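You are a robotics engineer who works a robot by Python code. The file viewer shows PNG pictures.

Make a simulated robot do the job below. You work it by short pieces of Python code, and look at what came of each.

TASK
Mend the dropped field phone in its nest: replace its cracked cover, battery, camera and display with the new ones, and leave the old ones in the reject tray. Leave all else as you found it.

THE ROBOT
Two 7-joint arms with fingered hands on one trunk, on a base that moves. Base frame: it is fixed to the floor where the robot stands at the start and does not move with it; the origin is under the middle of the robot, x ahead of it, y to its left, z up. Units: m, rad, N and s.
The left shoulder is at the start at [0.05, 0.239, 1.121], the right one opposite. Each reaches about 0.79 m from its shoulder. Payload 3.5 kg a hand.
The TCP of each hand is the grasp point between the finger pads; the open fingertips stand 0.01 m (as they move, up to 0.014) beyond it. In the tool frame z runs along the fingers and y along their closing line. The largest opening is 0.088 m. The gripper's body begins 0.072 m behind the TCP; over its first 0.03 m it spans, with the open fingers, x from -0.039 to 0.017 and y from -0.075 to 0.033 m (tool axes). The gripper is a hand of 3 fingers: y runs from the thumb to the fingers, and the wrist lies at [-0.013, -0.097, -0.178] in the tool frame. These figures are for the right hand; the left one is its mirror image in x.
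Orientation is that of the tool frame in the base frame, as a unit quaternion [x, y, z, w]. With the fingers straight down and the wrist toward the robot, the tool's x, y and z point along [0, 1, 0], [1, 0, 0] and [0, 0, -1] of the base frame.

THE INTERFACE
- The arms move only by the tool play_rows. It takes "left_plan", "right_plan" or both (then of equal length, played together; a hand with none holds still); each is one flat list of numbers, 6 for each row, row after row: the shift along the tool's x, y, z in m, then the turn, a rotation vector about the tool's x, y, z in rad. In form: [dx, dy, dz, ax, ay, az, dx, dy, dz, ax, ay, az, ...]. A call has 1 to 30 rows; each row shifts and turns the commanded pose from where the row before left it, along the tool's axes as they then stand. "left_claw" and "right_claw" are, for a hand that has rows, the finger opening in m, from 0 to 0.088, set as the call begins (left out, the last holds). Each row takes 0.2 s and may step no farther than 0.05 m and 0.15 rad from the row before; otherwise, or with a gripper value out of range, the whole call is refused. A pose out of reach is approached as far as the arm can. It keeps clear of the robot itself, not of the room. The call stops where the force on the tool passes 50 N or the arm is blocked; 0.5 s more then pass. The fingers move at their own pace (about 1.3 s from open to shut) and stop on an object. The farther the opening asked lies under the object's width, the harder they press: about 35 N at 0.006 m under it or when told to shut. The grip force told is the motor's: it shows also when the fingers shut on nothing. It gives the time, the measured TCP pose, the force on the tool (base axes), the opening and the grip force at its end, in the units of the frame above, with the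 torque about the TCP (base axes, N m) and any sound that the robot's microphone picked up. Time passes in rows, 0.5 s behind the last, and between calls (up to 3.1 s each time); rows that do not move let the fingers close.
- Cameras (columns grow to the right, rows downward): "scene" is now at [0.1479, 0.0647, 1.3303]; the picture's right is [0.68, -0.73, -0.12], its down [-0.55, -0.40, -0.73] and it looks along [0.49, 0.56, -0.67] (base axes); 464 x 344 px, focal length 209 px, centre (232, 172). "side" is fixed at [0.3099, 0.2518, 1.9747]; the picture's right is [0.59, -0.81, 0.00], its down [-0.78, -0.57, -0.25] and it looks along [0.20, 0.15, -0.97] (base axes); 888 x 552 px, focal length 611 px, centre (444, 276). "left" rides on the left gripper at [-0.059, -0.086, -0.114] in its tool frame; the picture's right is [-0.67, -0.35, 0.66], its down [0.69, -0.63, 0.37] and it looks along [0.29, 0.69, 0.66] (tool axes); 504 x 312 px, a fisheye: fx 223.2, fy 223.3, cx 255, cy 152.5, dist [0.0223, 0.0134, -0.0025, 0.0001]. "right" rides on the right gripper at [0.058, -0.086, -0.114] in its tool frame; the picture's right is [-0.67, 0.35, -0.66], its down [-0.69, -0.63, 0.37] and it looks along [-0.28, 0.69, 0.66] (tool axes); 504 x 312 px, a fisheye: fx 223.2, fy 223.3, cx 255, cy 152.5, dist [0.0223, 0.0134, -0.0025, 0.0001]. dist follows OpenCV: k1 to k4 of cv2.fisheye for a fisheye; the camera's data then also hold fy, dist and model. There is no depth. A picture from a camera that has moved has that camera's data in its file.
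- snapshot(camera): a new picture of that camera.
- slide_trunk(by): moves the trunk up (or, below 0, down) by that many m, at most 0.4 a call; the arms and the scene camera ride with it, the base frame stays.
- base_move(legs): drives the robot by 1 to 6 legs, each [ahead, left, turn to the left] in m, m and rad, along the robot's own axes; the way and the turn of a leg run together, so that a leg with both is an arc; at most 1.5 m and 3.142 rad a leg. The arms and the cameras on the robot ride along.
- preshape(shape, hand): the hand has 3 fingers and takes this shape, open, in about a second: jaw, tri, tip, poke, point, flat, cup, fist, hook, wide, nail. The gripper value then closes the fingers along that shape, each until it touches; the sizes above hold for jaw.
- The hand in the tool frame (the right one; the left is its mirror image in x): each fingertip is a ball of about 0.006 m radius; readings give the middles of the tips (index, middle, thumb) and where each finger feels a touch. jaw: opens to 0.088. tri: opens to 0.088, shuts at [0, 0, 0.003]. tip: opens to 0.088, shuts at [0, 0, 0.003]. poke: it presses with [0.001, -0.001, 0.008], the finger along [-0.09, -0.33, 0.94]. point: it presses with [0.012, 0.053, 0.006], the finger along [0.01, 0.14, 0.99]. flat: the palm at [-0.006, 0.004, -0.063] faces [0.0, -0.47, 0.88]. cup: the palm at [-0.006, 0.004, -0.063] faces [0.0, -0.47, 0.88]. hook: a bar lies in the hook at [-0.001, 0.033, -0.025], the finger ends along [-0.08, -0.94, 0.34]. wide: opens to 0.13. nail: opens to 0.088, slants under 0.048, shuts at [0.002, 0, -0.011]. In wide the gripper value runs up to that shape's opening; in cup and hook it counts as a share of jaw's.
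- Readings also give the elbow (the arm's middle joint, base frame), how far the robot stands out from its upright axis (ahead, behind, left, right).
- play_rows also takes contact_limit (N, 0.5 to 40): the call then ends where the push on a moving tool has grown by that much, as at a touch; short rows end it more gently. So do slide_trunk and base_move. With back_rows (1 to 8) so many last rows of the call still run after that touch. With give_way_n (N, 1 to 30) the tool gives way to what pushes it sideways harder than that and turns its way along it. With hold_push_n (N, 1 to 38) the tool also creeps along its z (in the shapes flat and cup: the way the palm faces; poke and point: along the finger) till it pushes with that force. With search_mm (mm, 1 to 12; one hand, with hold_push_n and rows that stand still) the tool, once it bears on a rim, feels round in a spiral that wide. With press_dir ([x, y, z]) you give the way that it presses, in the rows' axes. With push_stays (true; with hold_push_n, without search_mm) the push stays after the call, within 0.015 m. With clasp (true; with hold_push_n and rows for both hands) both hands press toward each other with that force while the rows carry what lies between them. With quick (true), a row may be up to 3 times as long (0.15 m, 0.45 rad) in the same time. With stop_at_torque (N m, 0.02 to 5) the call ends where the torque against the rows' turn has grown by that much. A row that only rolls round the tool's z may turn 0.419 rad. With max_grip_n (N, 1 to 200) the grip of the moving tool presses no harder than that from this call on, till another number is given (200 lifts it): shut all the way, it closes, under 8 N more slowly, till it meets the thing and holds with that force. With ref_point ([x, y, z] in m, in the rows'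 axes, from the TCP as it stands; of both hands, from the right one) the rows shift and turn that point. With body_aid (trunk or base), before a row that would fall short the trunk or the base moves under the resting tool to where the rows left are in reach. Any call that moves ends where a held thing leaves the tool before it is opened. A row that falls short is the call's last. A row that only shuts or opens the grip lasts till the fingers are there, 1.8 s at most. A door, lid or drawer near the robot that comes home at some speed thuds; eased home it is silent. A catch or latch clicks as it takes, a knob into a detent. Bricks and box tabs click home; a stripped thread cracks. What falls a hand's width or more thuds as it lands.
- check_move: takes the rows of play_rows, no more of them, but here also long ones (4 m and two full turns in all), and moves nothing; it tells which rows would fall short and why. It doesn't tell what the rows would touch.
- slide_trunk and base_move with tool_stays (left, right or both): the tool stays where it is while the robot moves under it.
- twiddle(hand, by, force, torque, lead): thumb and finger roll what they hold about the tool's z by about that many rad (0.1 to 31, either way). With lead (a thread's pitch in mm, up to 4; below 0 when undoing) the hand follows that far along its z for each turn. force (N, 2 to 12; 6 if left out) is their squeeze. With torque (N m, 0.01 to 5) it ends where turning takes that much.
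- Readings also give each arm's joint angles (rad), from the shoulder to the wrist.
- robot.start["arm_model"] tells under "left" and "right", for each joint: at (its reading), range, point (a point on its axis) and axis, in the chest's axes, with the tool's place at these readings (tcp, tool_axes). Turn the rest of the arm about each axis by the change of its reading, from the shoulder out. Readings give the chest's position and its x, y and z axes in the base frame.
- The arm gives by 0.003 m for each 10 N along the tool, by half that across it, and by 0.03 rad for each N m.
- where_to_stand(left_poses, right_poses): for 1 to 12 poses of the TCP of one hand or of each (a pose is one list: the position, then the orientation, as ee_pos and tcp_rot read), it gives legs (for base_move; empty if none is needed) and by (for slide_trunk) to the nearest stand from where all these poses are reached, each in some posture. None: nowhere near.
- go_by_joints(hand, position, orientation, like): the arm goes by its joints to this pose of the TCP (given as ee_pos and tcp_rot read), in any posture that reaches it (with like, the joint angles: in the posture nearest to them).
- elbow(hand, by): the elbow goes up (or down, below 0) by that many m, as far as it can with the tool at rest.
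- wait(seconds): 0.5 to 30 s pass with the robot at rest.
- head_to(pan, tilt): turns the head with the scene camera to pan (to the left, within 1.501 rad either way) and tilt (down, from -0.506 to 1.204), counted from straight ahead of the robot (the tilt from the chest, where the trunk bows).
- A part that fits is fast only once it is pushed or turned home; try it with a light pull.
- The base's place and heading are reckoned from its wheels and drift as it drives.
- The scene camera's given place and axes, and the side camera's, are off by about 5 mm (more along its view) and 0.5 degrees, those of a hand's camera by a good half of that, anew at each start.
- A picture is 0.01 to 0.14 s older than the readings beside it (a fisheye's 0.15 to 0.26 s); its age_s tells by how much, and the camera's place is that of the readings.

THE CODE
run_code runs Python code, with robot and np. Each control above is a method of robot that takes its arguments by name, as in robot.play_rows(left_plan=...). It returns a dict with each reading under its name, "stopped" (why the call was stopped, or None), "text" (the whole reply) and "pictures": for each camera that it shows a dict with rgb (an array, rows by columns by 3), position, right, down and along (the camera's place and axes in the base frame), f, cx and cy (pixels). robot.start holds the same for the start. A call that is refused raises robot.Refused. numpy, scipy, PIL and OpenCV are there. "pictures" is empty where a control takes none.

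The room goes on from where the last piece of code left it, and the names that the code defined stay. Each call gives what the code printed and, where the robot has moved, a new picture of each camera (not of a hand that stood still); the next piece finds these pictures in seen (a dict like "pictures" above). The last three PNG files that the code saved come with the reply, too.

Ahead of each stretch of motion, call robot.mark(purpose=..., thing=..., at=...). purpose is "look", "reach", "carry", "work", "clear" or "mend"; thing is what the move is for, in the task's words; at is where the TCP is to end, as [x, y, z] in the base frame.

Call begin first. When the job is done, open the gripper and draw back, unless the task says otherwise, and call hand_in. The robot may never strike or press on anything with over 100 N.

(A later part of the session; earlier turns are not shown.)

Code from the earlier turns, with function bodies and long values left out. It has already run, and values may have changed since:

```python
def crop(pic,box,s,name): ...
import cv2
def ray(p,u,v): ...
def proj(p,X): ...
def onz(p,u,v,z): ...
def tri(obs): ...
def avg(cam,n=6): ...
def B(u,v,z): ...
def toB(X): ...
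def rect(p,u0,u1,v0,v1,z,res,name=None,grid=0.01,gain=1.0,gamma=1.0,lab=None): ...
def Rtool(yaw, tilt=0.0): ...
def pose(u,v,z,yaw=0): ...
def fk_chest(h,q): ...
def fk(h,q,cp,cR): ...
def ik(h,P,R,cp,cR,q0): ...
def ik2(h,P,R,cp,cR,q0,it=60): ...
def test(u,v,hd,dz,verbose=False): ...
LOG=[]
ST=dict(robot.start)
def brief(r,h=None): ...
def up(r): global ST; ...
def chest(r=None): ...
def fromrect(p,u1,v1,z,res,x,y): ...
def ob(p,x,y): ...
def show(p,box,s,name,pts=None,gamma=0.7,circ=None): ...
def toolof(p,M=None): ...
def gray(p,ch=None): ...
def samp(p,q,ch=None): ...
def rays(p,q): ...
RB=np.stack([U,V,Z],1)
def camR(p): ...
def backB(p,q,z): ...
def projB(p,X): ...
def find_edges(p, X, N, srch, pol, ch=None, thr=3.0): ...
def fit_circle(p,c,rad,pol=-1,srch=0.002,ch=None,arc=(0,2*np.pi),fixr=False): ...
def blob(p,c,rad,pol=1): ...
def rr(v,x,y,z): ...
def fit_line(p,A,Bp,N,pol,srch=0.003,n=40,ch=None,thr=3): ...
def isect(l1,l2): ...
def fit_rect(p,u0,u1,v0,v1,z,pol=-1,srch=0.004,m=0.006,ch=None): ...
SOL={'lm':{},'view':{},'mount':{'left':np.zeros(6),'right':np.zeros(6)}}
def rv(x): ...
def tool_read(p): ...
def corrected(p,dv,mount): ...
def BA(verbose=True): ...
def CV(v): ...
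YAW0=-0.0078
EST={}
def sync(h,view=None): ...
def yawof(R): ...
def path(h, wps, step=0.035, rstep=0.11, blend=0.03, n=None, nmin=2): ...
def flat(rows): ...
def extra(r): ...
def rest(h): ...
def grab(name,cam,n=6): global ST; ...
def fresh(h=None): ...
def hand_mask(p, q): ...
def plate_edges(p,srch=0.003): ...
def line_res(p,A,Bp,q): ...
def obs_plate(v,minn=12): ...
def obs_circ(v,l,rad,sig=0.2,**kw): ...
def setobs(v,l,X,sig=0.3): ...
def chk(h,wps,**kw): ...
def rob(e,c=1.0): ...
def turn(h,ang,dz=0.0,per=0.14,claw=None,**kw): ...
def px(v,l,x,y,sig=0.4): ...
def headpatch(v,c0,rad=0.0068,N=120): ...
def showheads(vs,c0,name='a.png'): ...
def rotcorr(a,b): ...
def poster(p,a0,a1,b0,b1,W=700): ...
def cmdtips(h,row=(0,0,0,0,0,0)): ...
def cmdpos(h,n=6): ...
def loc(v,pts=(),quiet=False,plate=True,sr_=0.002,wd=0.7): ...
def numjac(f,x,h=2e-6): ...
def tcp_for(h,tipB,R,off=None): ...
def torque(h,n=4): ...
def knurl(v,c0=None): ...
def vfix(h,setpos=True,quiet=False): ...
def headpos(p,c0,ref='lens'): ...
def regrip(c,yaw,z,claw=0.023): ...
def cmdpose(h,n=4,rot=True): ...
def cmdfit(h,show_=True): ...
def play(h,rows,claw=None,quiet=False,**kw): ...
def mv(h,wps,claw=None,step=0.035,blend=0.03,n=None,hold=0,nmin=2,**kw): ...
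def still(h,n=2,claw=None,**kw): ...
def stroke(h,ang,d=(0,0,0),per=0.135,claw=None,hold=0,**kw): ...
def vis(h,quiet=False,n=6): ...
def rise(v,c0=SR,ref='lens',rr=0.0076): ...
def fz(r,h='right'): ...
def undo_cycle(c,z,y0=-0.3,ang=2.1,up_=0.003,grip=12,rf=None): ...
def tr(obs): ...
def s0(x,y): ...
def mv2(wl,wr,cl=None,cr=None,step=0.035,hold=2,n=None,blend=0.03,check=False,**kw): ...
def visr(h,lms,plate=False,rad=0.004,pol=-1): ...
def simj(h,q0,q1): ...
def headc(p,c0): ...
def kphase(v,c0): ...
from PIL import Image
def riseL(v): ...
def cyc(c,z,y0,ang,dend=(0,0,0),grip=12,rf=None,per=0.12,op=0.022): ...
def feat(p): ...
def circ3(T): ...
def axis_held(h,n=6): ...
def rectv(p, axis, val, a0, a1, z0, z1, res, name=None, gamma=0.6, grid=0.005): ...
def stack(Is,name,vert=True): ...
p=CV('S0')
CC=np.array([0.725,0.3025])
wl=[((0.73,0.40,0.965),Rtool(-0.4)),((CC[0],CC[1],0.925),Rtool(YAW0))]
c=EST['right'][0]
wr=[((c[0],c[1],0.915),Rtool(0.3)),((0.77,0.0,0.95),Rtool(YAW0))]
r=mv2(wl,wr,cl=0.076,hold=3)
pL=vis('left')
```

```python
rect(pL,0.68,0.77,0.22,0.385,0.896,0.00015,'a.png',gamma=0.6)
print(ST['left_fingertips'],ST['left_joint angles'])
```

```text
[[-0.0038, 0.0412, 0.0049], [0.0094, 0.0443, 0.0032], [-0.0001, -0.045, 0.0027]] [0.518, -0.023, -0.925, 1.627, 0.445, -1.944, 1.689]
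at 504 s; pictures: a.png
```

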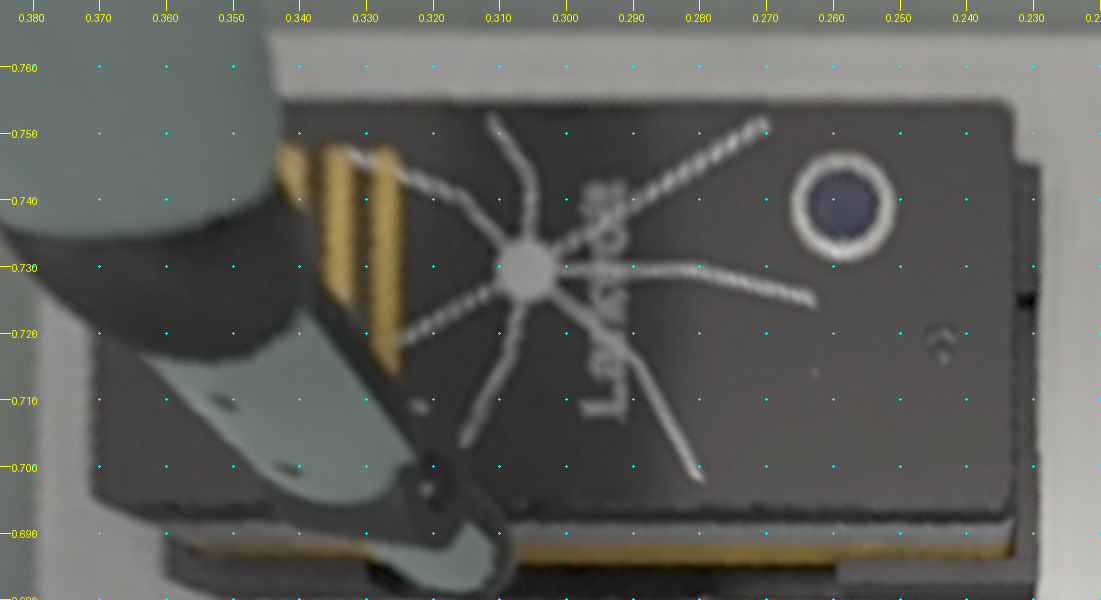

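```python
r=mv('left',((0.7252,0.3028,0.8968),Rtool(YAW0)),claw=0.072,n=4,hold=3)
pL=vis('left'); print(ST['left_fingertips'])
show(pL,(180,110,380,290),5,'a.png')
```

```text
t=505.6 l B=[0.7235 0.3023 0.8969] w=0.0697 gf=0.0 F=[-3.   0.1  0.9] T=[ 0.01  0.02 -0.04] meanF=[-0.7  0.2 -0.2]
    left_touch: [[-0.0046, 0.0334, 0.0019], [0.0096, 0.0336, 0.0047], [0.0001, -0.029, 0.004]] tips [[-0.005, 0.0385, 0.0045], [0.0091, 0.0378, 0.0039], [0.0003, -0.0342, 0.0037]]
Lv42 n [35, 24, 50, 16] res [-0.02, 0.01, 0.05, 0.02] dv [2.49 0.07 0.09] [0.2 1.2 0.9] TCP [0.7255 0.3024 0.8973] yaw -0.0101 z [-0.001   0.0051 -0.9999]
   err vs cmd [ 0.3 -0.4  0.5]
[[-0.005, 0.0385, 0.0045], [0.0091, 0.0378, 0.0039], [0.0003, -0.0342, 0.0037]]
at 506 s; pictures: scene, left, side, a.png
```

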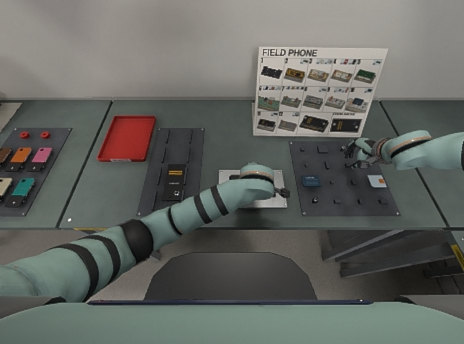

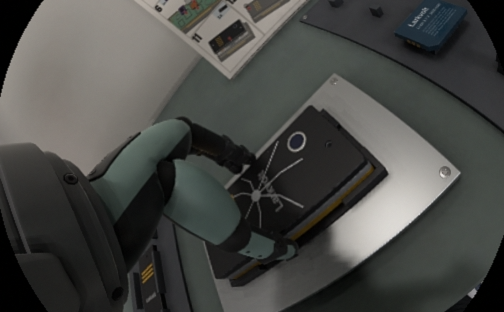

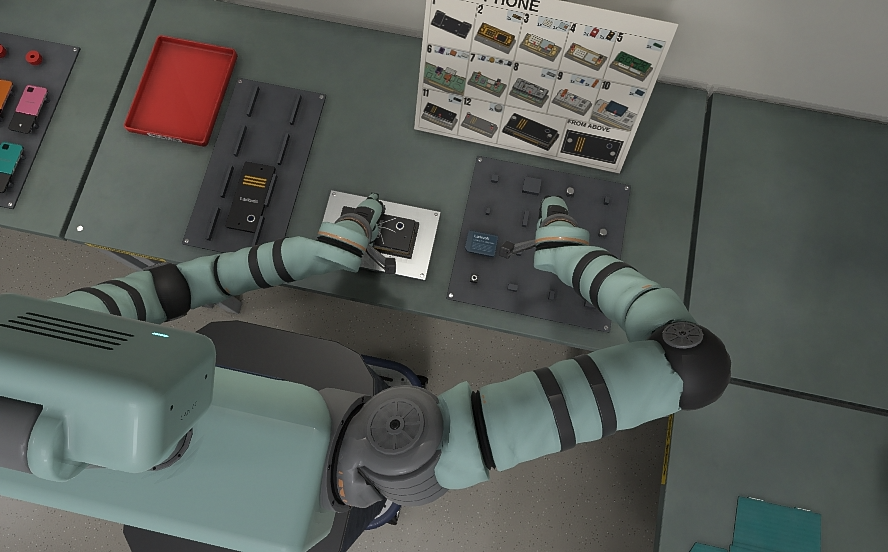

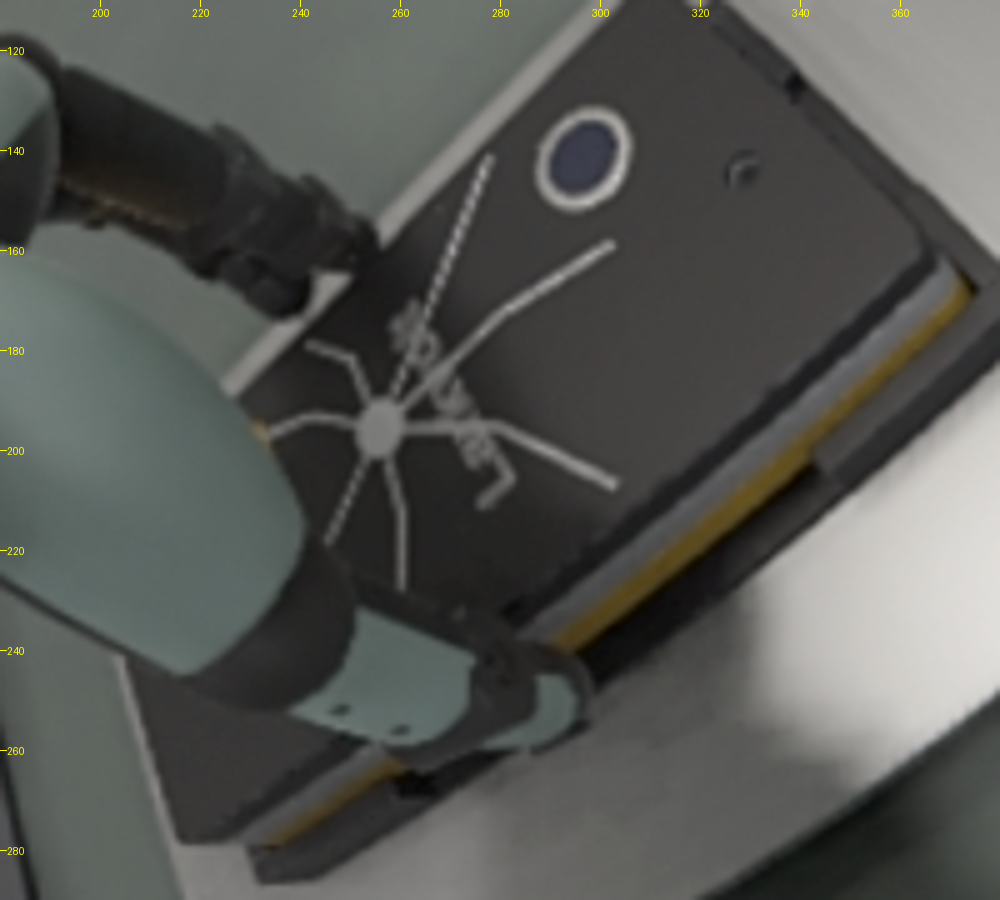

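```python
r=still('left',3,claw=0.05,max_grip_n=10); cmdfit('left')
pA=vis('left')
robot.mark(purpose='carry',thing='cracked cover',at=list(map(float,B(0.955,0.763,0.864))))
r=mv('left',(EST['left'][0]+[0,0,0.005],None),n=3,hold=3)
pB=vis('left')
stack([rectv(p,'u',0.695,0.225,0.315,0.858,0.908,0.0001) for p in (pA,pB)],'a.png')
```

```text
t=506.9 l B=[0.7245 0.3035 0.8963] w=0.0609 gf=9.8 F=[-0.8  0.8  0. ] T=[ 0.01  0.05 -0.05] meanF=[-0.3  0.1  0.1]
    left_touch: [[-0.0052, 0.0318, 0.0047], [0.0089, 0.0328, 0.0033], [-0.0005, -0.0295, 0.0035]] tips [[-0.0056, 0.0358, 0.0035], [0.009, 0.0357, 0.0025], [0.0, -0.0349, 0.0031]]
 cmd left [0.7254 0.3028 0.8966] yaw -0.0081 z [ 0.0005  0.0003 -1.    ] rms 0.24
Lv43 n [35, 24, 50, 16] res [-0.02, 0.02, 0.02, 0.05] dv [ 1.08 -0.47  0.35] [0.8 1.9 0.9] TCP [0.7251 0.3025 0.8975] yaw -0.0111 z [-0.0022  0.0031 -1.    ]
   err vs cmd [-0.3 -0.3  0.9]
t=508.2 l B=[0.7251 0.3014 0.9012] w=0.0602 gf=10.4 F=[-1.8  0.2 -1.4] T=[ 0.03  0.06 -0.08] meanF=[-2.3 -0.1 -2.6]
    left_touch: [[-0.0054, 0.0311, 0.0036], [0.009, 0.0308, 0.0032], [-0.0002, -0.0313, 0.0028]] tips [[-0.0056, 0.0358, 0.0035], [0.0094, 0.035, 0.0024], [-0.0001, -0.0345, 0.0032]]
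Lv44 n [35, 25, 50, 12] res [-0.06, 0.04, 0.05, 0.03] dv [ 1.46 -0.14  0.32] [1.5 2.  0.3] TCP [0.726  0.3015 0.9018] yaw -0.0114 z [-0.0031  0.0045 -1.    ]
   err vs cmd [ 0.7 -1.2  0.2]
at 508 s; pictures: scene, left, side, a.png
```

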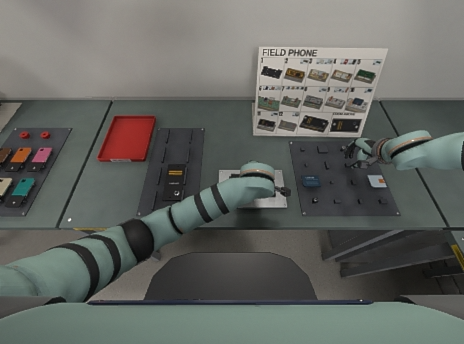

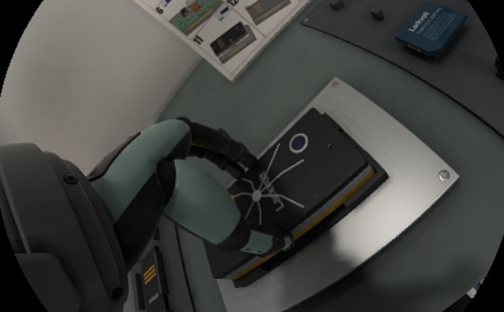

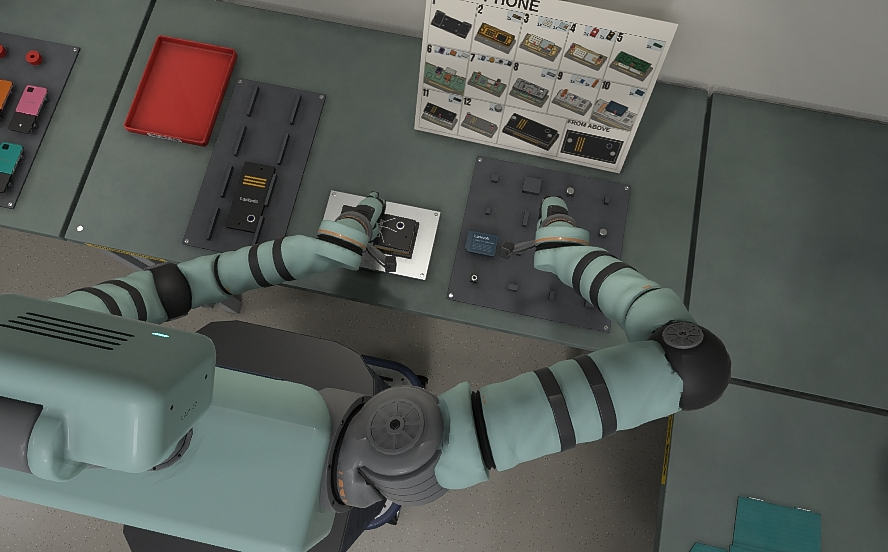

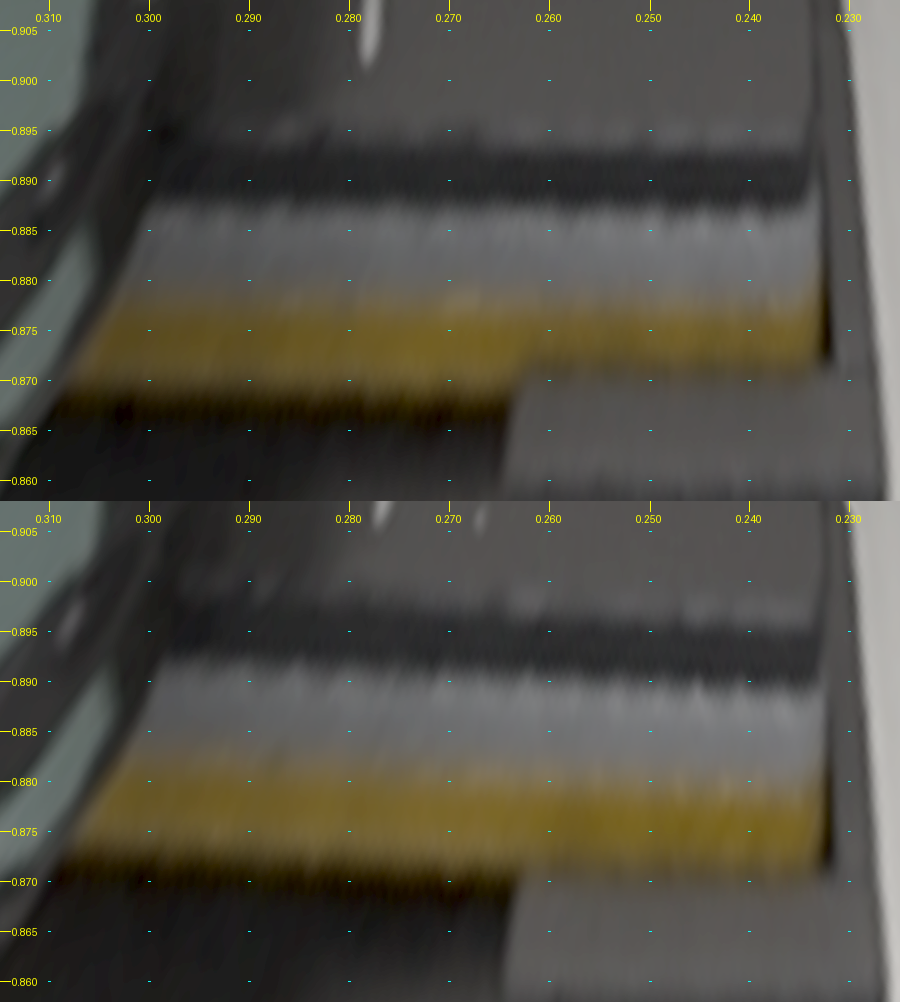

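```python
for l in LOG:
    if 'right_wrist_force' in l:
        f=toB(l.get('right_mean force',l['right_wrist_force']))
        if f[2]<-2.2: print(l['time_s'],np.round(f,1),toB(l['right_ee_pos']),l['right_grip_width'],l['right_gripper_force'])
snd=set()
for l in LOG:
    for s in l['text'].split('\n'):
        if 'sound' in s or 'click' in s or 'thud' in s or 'heard' in s: print(l['time_s'],s)
for v in ['R2','R3','R4','R5','R6','R7','Ra','Rb','Re','Rf','Rg','Rh','Rj','Rk','Rl','Rm','Rn','Ro','Rr','Rv1','Rv3','Rv5','Rv9','Rv13','Rv16','Rv18']:
    try:
        p=CV(v); c,r_,e,n=fit_circle(p,SOL['lm']['crack'],0.0044,srch=0.002,fixr=True); c2,r_,e2,n=fit_circle(p,SOL['lm']['lens'],0.0076,srch=0.002,fixr=True)
        print(v,np.round((c-SOL['lm']['crack'])[:2]*1e3,1),round(e,2),np.round((c2-SOL['lm']['lens'])[:2]*1e3,1),round(e2,2))
    except Exception as ex: print(v,ex)
```

```text
131.0 [ 2.5  1.8 -4.9] [0.7166 0.2439 0.9054] 0.0066 13.0
133.2 [ 2.2  0.3 -2.9] [0.7174 0.2432 0.9066] 0.0062 12.8
133.7 [ 1.8 -0.  -3.2] [0.7173 0.2431 0.9066] 0.0074 12.9
134.2 [ 2.1  0.6 -2.6] [0.7173 0.2432 0.9066] 0.0069 13.2
155.4 [ 1.4 -2.  -3.4] [0.718  0.2408 0.9042] 0.0078 22.3
167.1 [ 1.2  1.2 -2.6] [0.7192 0.2415 0.9067] 0.0018 13.8
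179.0 [-2.3  2.  -2.8] [0.7158 0.2432 0.9059] 0.0038 12.1
189.1 [-1.4 -2.  -6. ] [0.7188 0.2414 0.9062] 0.0072 11.5
201.7 [-0.7 -1.6 -2.4] [0.7175 0.2417 0.9072] 0.0058 11.7
212.3 [-1.4 -0.6 -3.3] [0.7176 0.2423 0.907 ] 0.0055 11.5
227.0 [ 5.2 -1.1 -5.4] [0.7186 0.2439 0.9079] 0.0049 12.1
241.3 [-1.2 -1.5 -5.9] [0.7186 0.2412 0.9079] 0.004 12.1
255.0 [ 0.  -1.7 -5.8] [0.7181 0.2423 0.907 ] 0.0032 11.9
268.7 [ 1.3  1.1 -2.6] [0.7183 0.2428 0.9092] 0.0072 12.4
R2 [ 0.1 -0. ] 0.12 [-0.1  0. ] 0.12
R3 [-0.   0.1] 0.07 [0. 0.] 0.14
R4 [ 0.  -0.1] 0.09 [ 0. -0.] 0.19
R5 [-0.1 -0.3] 0.12 [-0.2 -0.2] 0.13
R6 [-0.1 -0.1] 0.06 [-0.1 -0.4] 0.08
R7 [-0.2  0.1] 0.07 [-0.2 -0. ] 0.11
Ra [ 0. -0.] 0.08 [ 0.1 -0. ] 0.09
Rb [-0.  -0.4] 0.08 [-0.2 -0.3] 0.12
Re [-0.3 -0. ] 0.1 [-0.1 -0.3] 0.18
Rf [0.4 0.1] 0.09 [0.4 0.3] 0.11
Rg [0.4 0.6] 0.15 [0.4 0.5] 0.18
Rh [3.5 1.3] 0.11 [-0.5  1.9] 0.75
Rj [-0.1  0.3] 0.16 [-0.3  0.2] 0.22
Rk [-0.5  0.1] 0.46 [-0.5 -0.4] 0.11
Rl [-0.2  0.1] 0.26 [-0.1  0.1] 0.26
Rm [-0.4  0.1] 0.22 [-0.5 -0.2] 0.31
Rn [-0.2 -0.2] 0.22 [-0.4 -0.2] 0.11
Ro [-0.3 -0.2] 0.19 [-0.3 -0.1] 0.09
Rr [-0.3 -0.1] 0.12 [-0.6 -0.2] 0.09
Rv1 [-0.2 -0.5] 0.09 [-0.3 -0.3] 0.1
Rv3 [-0.3 -0.6] 0.11 [-0.3 -0.4] 0.14
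Rv5 [-0.1 -0.7] 0.08 [-0.1 -0.6] 0.14
Rv9 [-0.1 -0.3] 0.09 [ 0.1 -0. ] 0.16
Rv13 [-0.3 -0.3] 0.08 [-0.1  0.1] 0.15
Rv16 [-0.2 -0.2] 0.12 [-0.2 -0.1] 0.13
Rv18 [-0.3 -0.5] 0.14 [-0.3 -0.5] 0.13
at 508 s; pictures: none, as the robot has not moved
```

```python
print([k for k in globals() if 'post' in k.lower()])
pS=CV('S0')
# poster plane from its corners in side + hand views
def planeimg(p,O,ex,ey,W,H,res,gamma=0.8):
    xs=np.arange(0,W,res); ys=np.arange(H,0,-res); XX,YY=np.meshgrid(xs,ys)
    X=O+XX[...,None]*ex+YY[...,None]*ey; q=projB(p,X)-0.5
    im=cv2.remap(p['rgb'],q[...,0].astype(np.float32),q[...,1].astype(np.float32),cv2.INTER_CUBIC)
    return Image.fromarray((255*(im/255.)**gamma).astype(np.uint8))
O=np.array([0.945,0.285,0.852]); ex=np.array([0,-1.,0]); 
for k,(v,t) in enumerate((('Rw',1.05),('H2a',1.05),('Lv41',1.05))):
    ey=np.array([np.cos(t),0,np.sin(t)])
    planeimg(CV(v),O,ex,ey,0.44,0.33,0.00035).save('abc'[k]+'.png')
```

```text
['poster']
at 508 s; pictures: a.png, b.png, c.png
```

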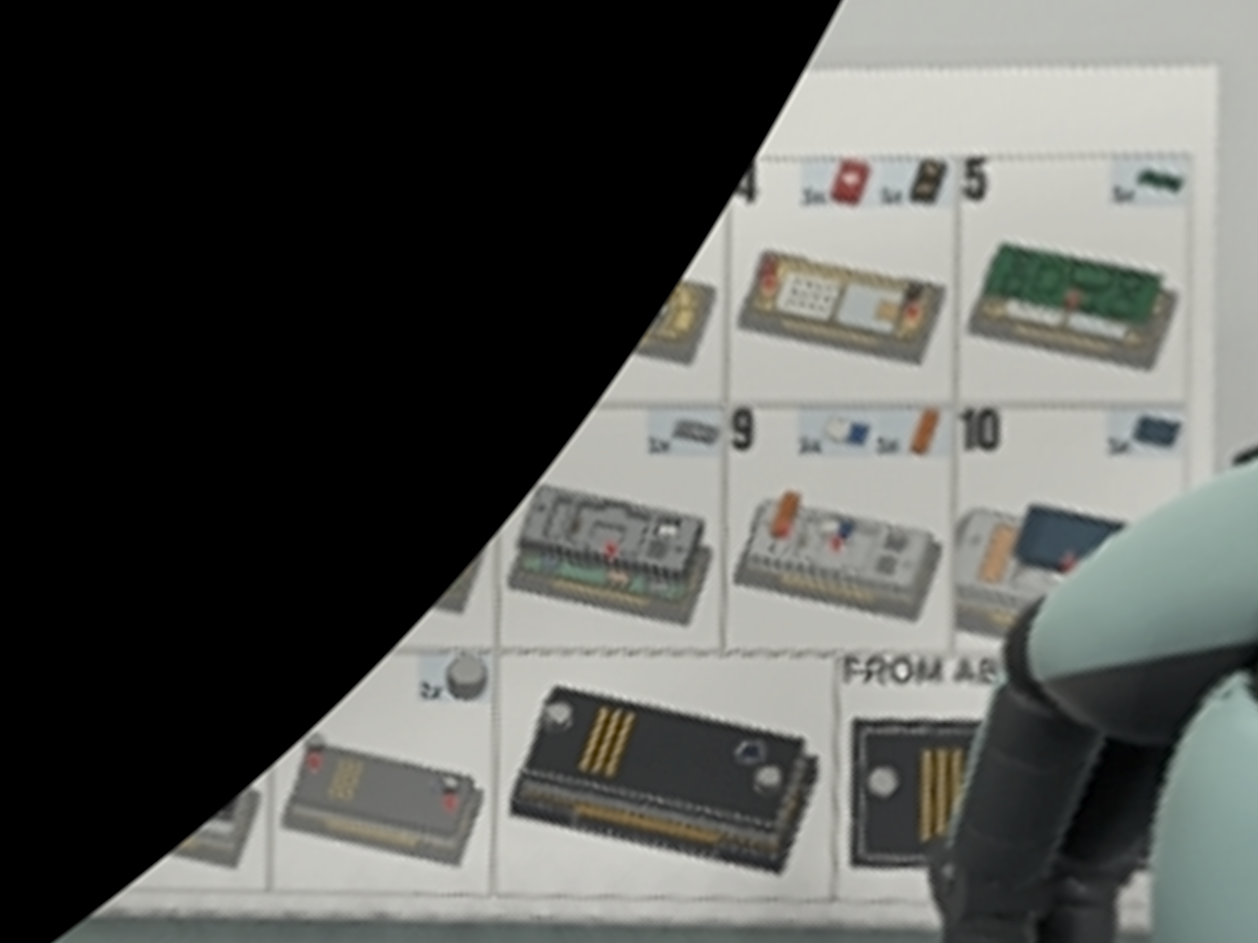

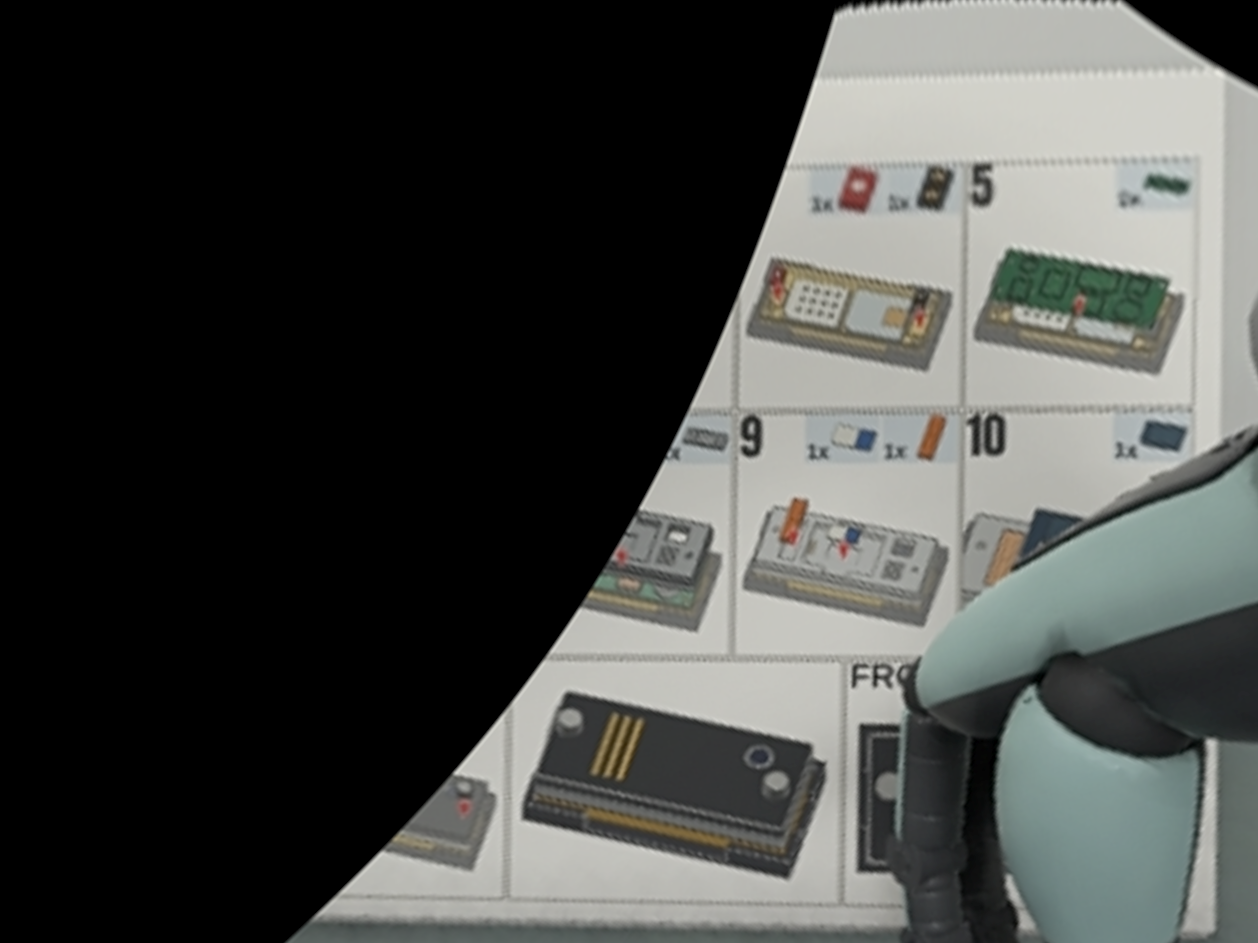

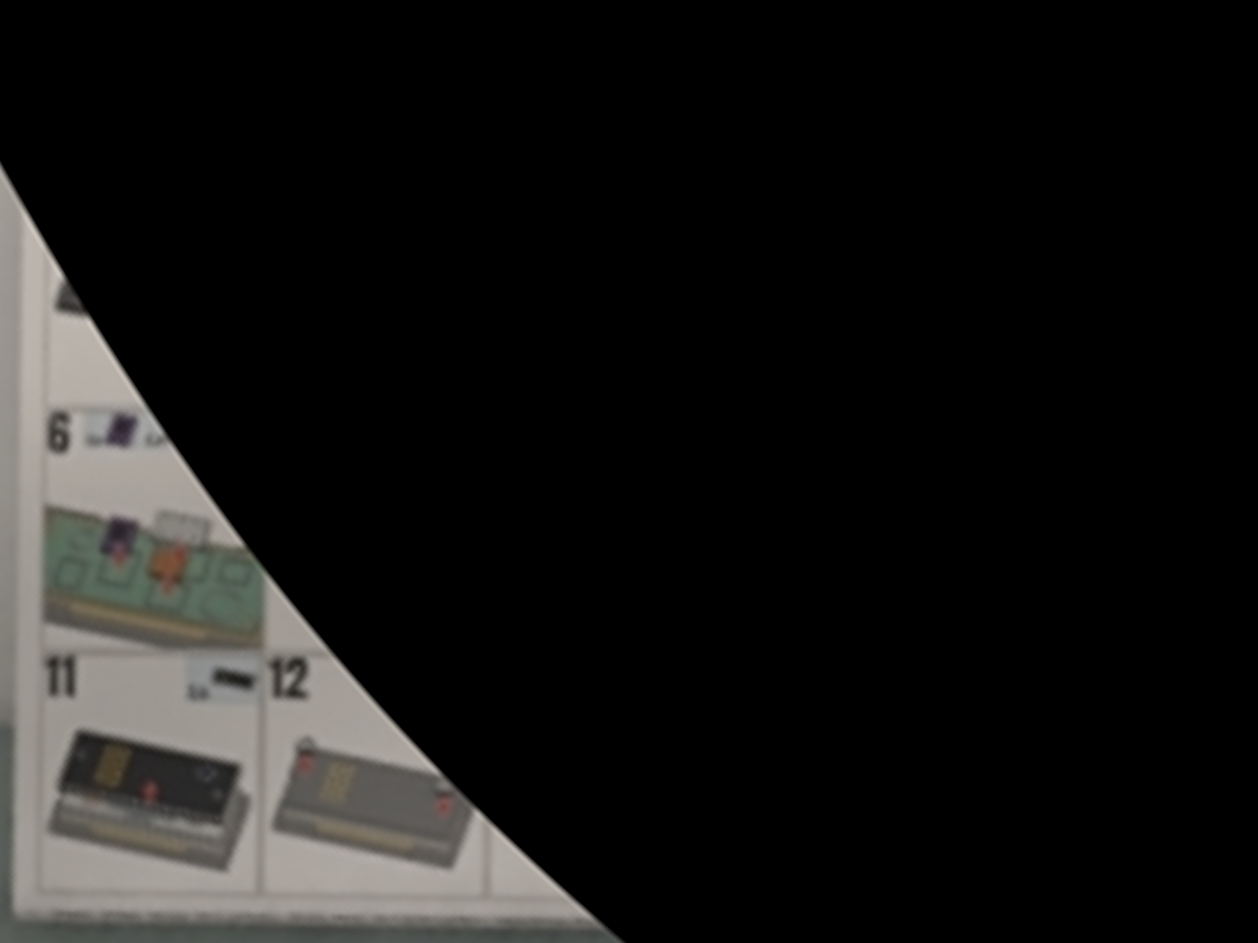

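```python
BALL={'right':np.array([0.0123,0.0525,0.0001]),'left':np.array([-0.0123,0.0525,0.0001])}
RH=Rtool(np.pi/2+YAW0,-0.28); print(toB(RH[:,2]),toB(RH[:,1]))
def ballpose(h,b,R): return (tcp_for(h,b,R,BALL[h]),R)
wr=[ballpose('right',(0.728,0.200,0.925),RH),ballpose('right',(0.725,0.219,0.8835),RH)]
print(wr[0][0],wr[1][0])
for q,n in (([0.058,-0.086,-0.114],'cam'),([-0.013,-0.097,-0.178],'wrist'),([0,-0.075,-0.072],'body')): print(n,wr[1][0]+toB(RH@q))
wl=[((0.7252,0.3030,0.8962),Rtool(YAW0))]
mv2(wl,wr,check=True)
stack([rectv(CV(v),'v',0.2325,0.68,0.77,0.855,0.905,0.0001) for v in ('Rv14','Rv21')],'a.png')
```

```text
[ 0.0022  0.2763 -0.9611] [0.0075 0.961  0.2764]
[0.7399 0.1494 0.9106] [0.7369 0.1684 0.8691]
cam [0.678  0.0547 0.9549]
wrist [0.7488 0.0259 1.0133]
body [0.7362 0.0764 0.9176]
every row is in reach
left fingertips at the last pose, as now bent (base frame): [[0.572, 0.584, 0.893], [0.566, 0.596, 0.894], [0.505, 0.56, 0.894]]
right fingertips at the last pose, as now bent (base frame): [[0.589, 0.47, 0.87], [0.602, 0.475, 0.871], [0.611, 0.441, 0.861]]
at 508 s; pictures: scene, side, a.png
```

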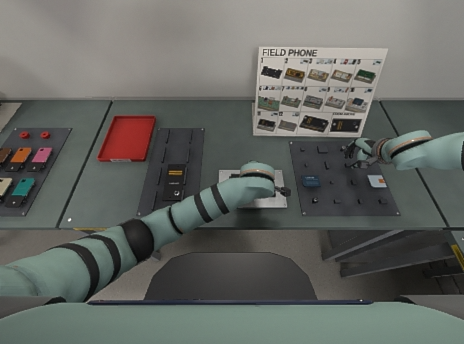

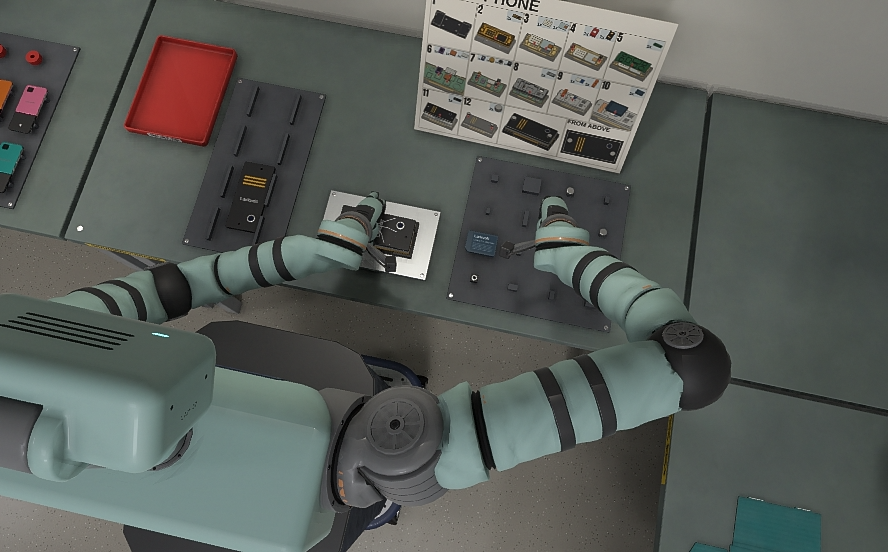

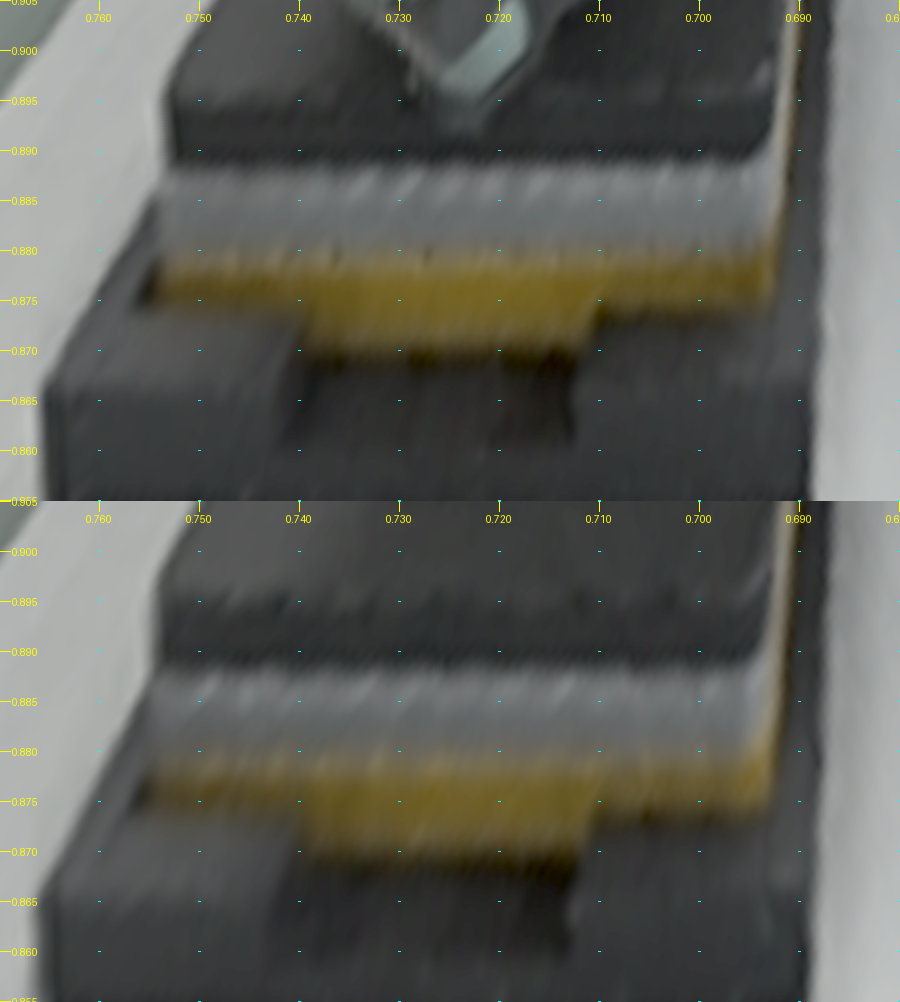

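```python
robot.mark(purpose='reach',thing='phone frame, to hold it while the cover is pulled',at=list(map(float,RB@wr[1][0])))
r=mv('left',wl,n=3,hold=0)
r=up(robot.preshape(shape='point',hand='right')); cmdfit('right'); print(r['right_fingertips'])
r=mv('right',wr,hold=3)
pR=vis('right'); print(ST['right_fingertips'],ST['right_joint angles'])
print('ball',toB(pR['tp']+pR['tR']@BALL['right']))
pL=vis('left')
show(pR,(140,90,340,250),5,'a.png',circ=[(pR['tp']+pR['tR']@BALL['right'],0.006)])
stack([rectv(pL,'u',0.695,0.205,0.315,0.858,0.908,0.0001)],'b.png')
```

```text
t=509.0 l B=[0.7246 0.3023 0.899 ] w=0.0601 gf=10.5 F=[-1.2 -0.5  0.5] T=[-0.01  0.01 -0.04]
    left_touch: [[-0.0042, 0.0317, 0.0038], [0.009, 0.0328, 0.0028], [-0.0004, -0.03, 0.0034]] tips [[-0.0056, 0.0358, 0.0035], [0.0094, 0.035, 0.0024], [-0.0001, -0.0345, 0.0032]]
 cmd right [ 0.77   -0.      0.9501] yaw -0.0082 z [ 0.      0.0001 -1.    ] rms 0.25
[[0.0118, 0.0548, -0.0001], [-0.0081, -0.0067, -0.0428], [0.0159, 0.0268, -0.0225]]
t=515.0 r B=[0.7363 0.1688 0.87  ] w=0.0000 gf=0.2 F=[ 0.  -0.7  0.4] T=[-0.04 -0.    0.02] meanF=[ 0.1 -0.3 -0.2]
Rv45 n [50, 0, 26, 21] res [-0.03, 0.03, -0.05] dv [ 0.34  0.41 -0.06] [-1.8 -0.7 -1.7] TCP [0.7369 0.169  0.8707] yaw 1.5614 z [ 0.0019  0.2757 -0.9612]
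   err vs cmd [0.  0.6 1.6]
[[0.0109, 0.0526, 0.0001], [-0.0076, -0.0062, -0.0482], [0.0153, 0.0258, -0.0219]] [1.077, 0.984, -1.833, 1.358, -0.314, 0.81, 0.771]
ball [0.7251 0.2196 0.8851]
Lv46 n [35, 24, 43, 16] res [-0.01, 0.06, 0.09, 0.03] dv [ 1.16 -0.56 -0.88] [1.4 2.5 0.1] TCP [0.7254 0.3016 0.8974] yaw -0.0109 z [-0.0003  0.0048 -1.    ]
   err vs cmd [ 0.2 -1.4  1.2]
at 515 s; pictures: scene, right, left, side, a.png, b.png
```

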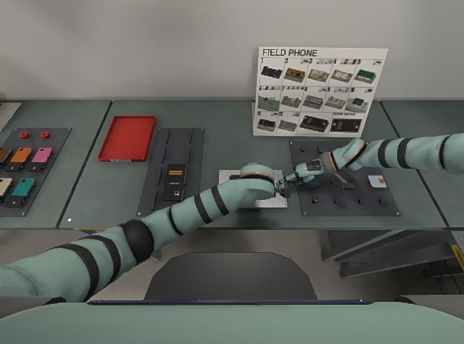

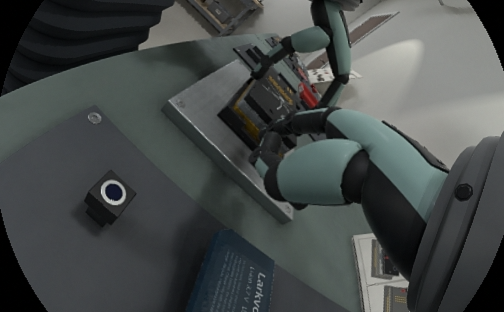

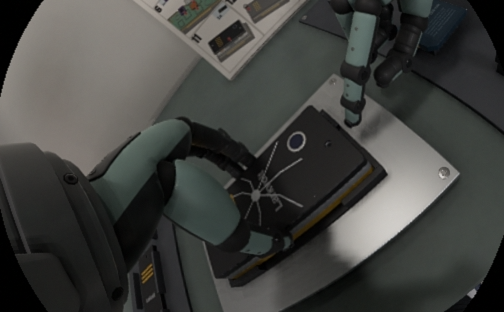

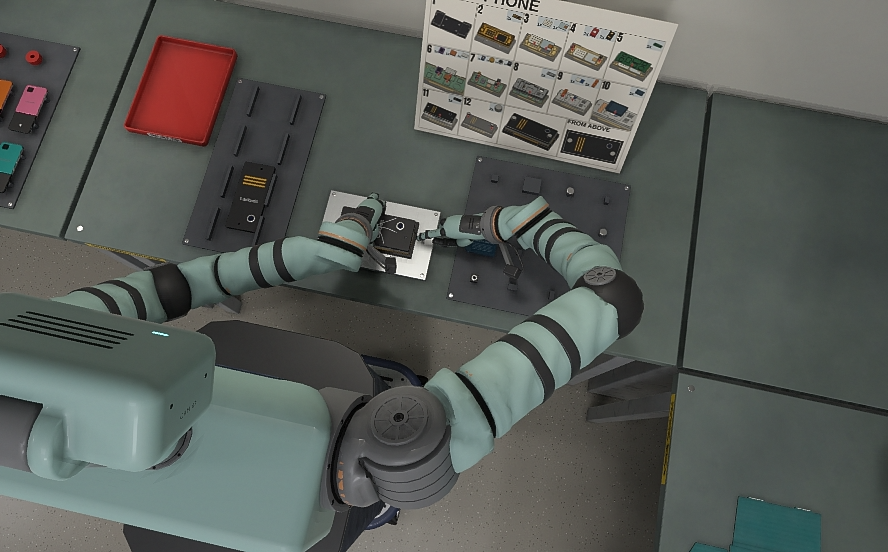

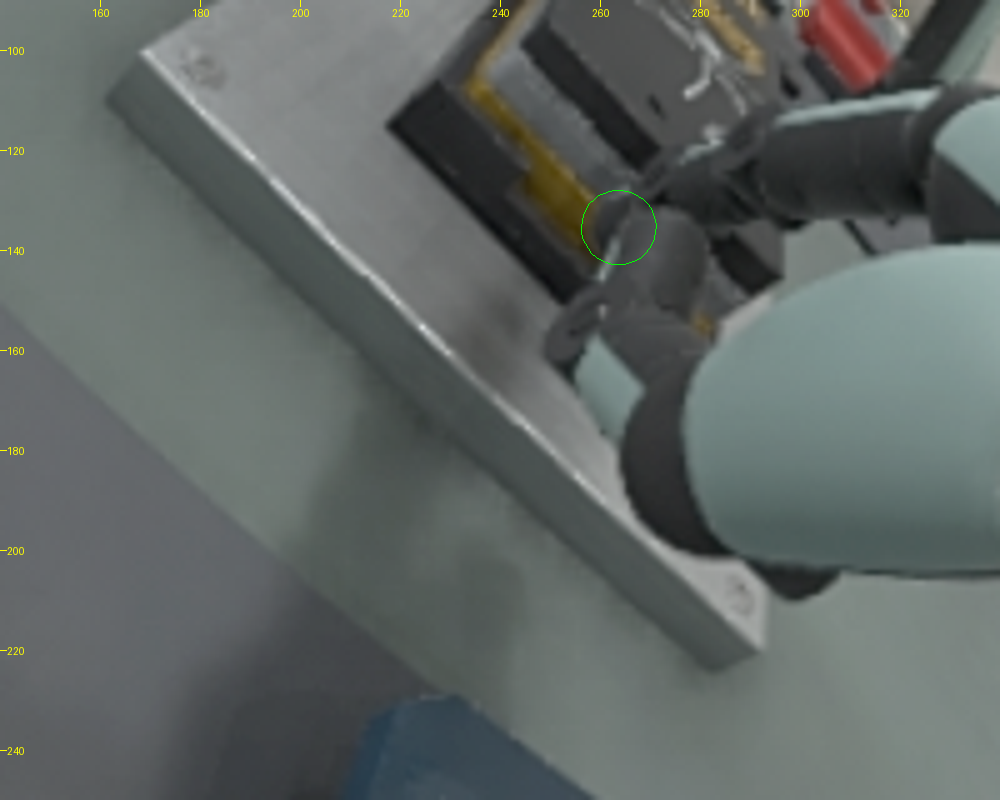

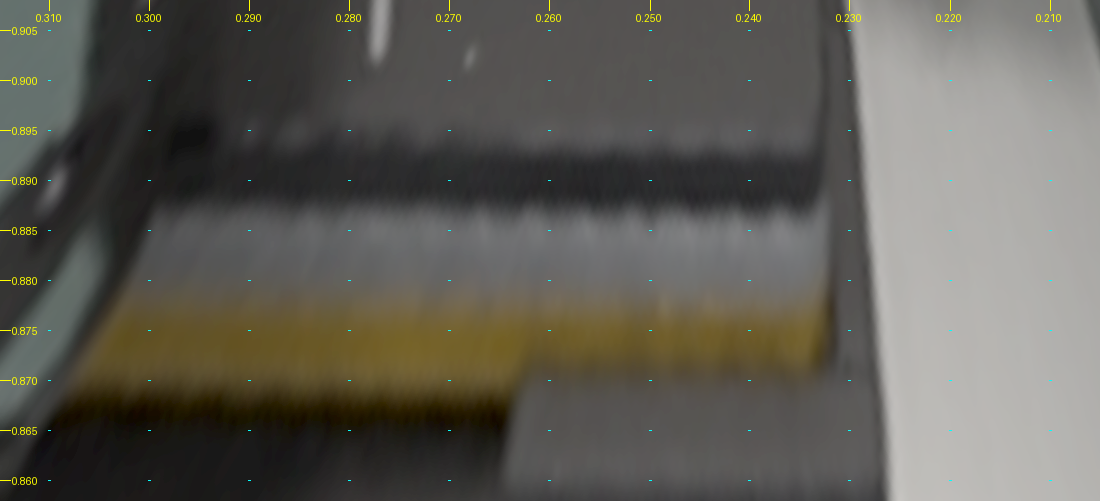

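```python
robot.mark(purpose='work',thing='hold the phone frame in its nest',at=list(map(float,RB@(EST['right'][0]+[0,0.009,-0.0025]))))
r=mv('right',(EST['right'][0]+[0,0.0055,-0.0028],None),n=2)
pd=list(map(float,EST['right'][1].T@(RB@np.array([0,1,0.]))))
r=still('right',7,hold_push_n=16,press_dir=pd,push_stays=True)
print('left F',toB(r['left_wrist_force']))
pR=vis('right'); pL=vis('left')
print('ball',toB(pR['tp']+pR['tR']@np.array(ST['right_fingertips'][0])))
show(pR,(200,90,320,180),8,'a.png'); show(pL,(290,40,400,170),7,'b.png')
```

```text
t=515.8 r B=[0.7368 0.1718 0.8687] w=0.0000 gf=0.1 F=[0.1 0.4 0.7] T=[ 0.01 -0.04 -0.01]
t=517.7 r B=[0.7363 0.1824 0.87  ] w=0.0807 gf=0.0 F=[ -2.2 -14.7   7. ] T=[0.54 0.04 0.2 ] meanF=[-0.8 -9.1  5.9]
    right_touch: [[0.0087, 0.0504, 0.0062], -, -] tips [[0.0107, 0.0454, 0.0015], [-0.0076, -0.0062, -0.0482], [0.0153, 0.0258, -0.0219]]
 cmd right [0.737  0.1869 0.8677] yaw 1.5631 z [ 0.0024  0.2767 -0.961 ] rms 0.25
left F [0.4775 2.5263 0.5   ]
Rv47 n [50, 0, 25, 20] res [-0.02, 0.03, -0.09] dv [0.21 1.84 1.24] [-3.   0.1 -2.6] TCP [0.7367 0.1835 0.8716] yaw 1.5633 z [ 0.001   0.2877 -0.9577]
   err vs cmd [-0.4 -3.4  3.9]
Lv48 n [35, 23, 35, 16] res [-0.02, 0.04, -0.08, 0.06] dv [ 1.63 -0.87  0.69] [ 0.5  1.6 -0.5] TCP [0.7252 0.301  0.8973] yaw -0.0111 z [ 0.0007  0.0066 -1.    ]
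   err vs cmd [ 0.  -2.   1.1]
ball [0.7263 0.2275 0.8833]
at 518 s; pictures: scene, right, side, a.png, b.png
```

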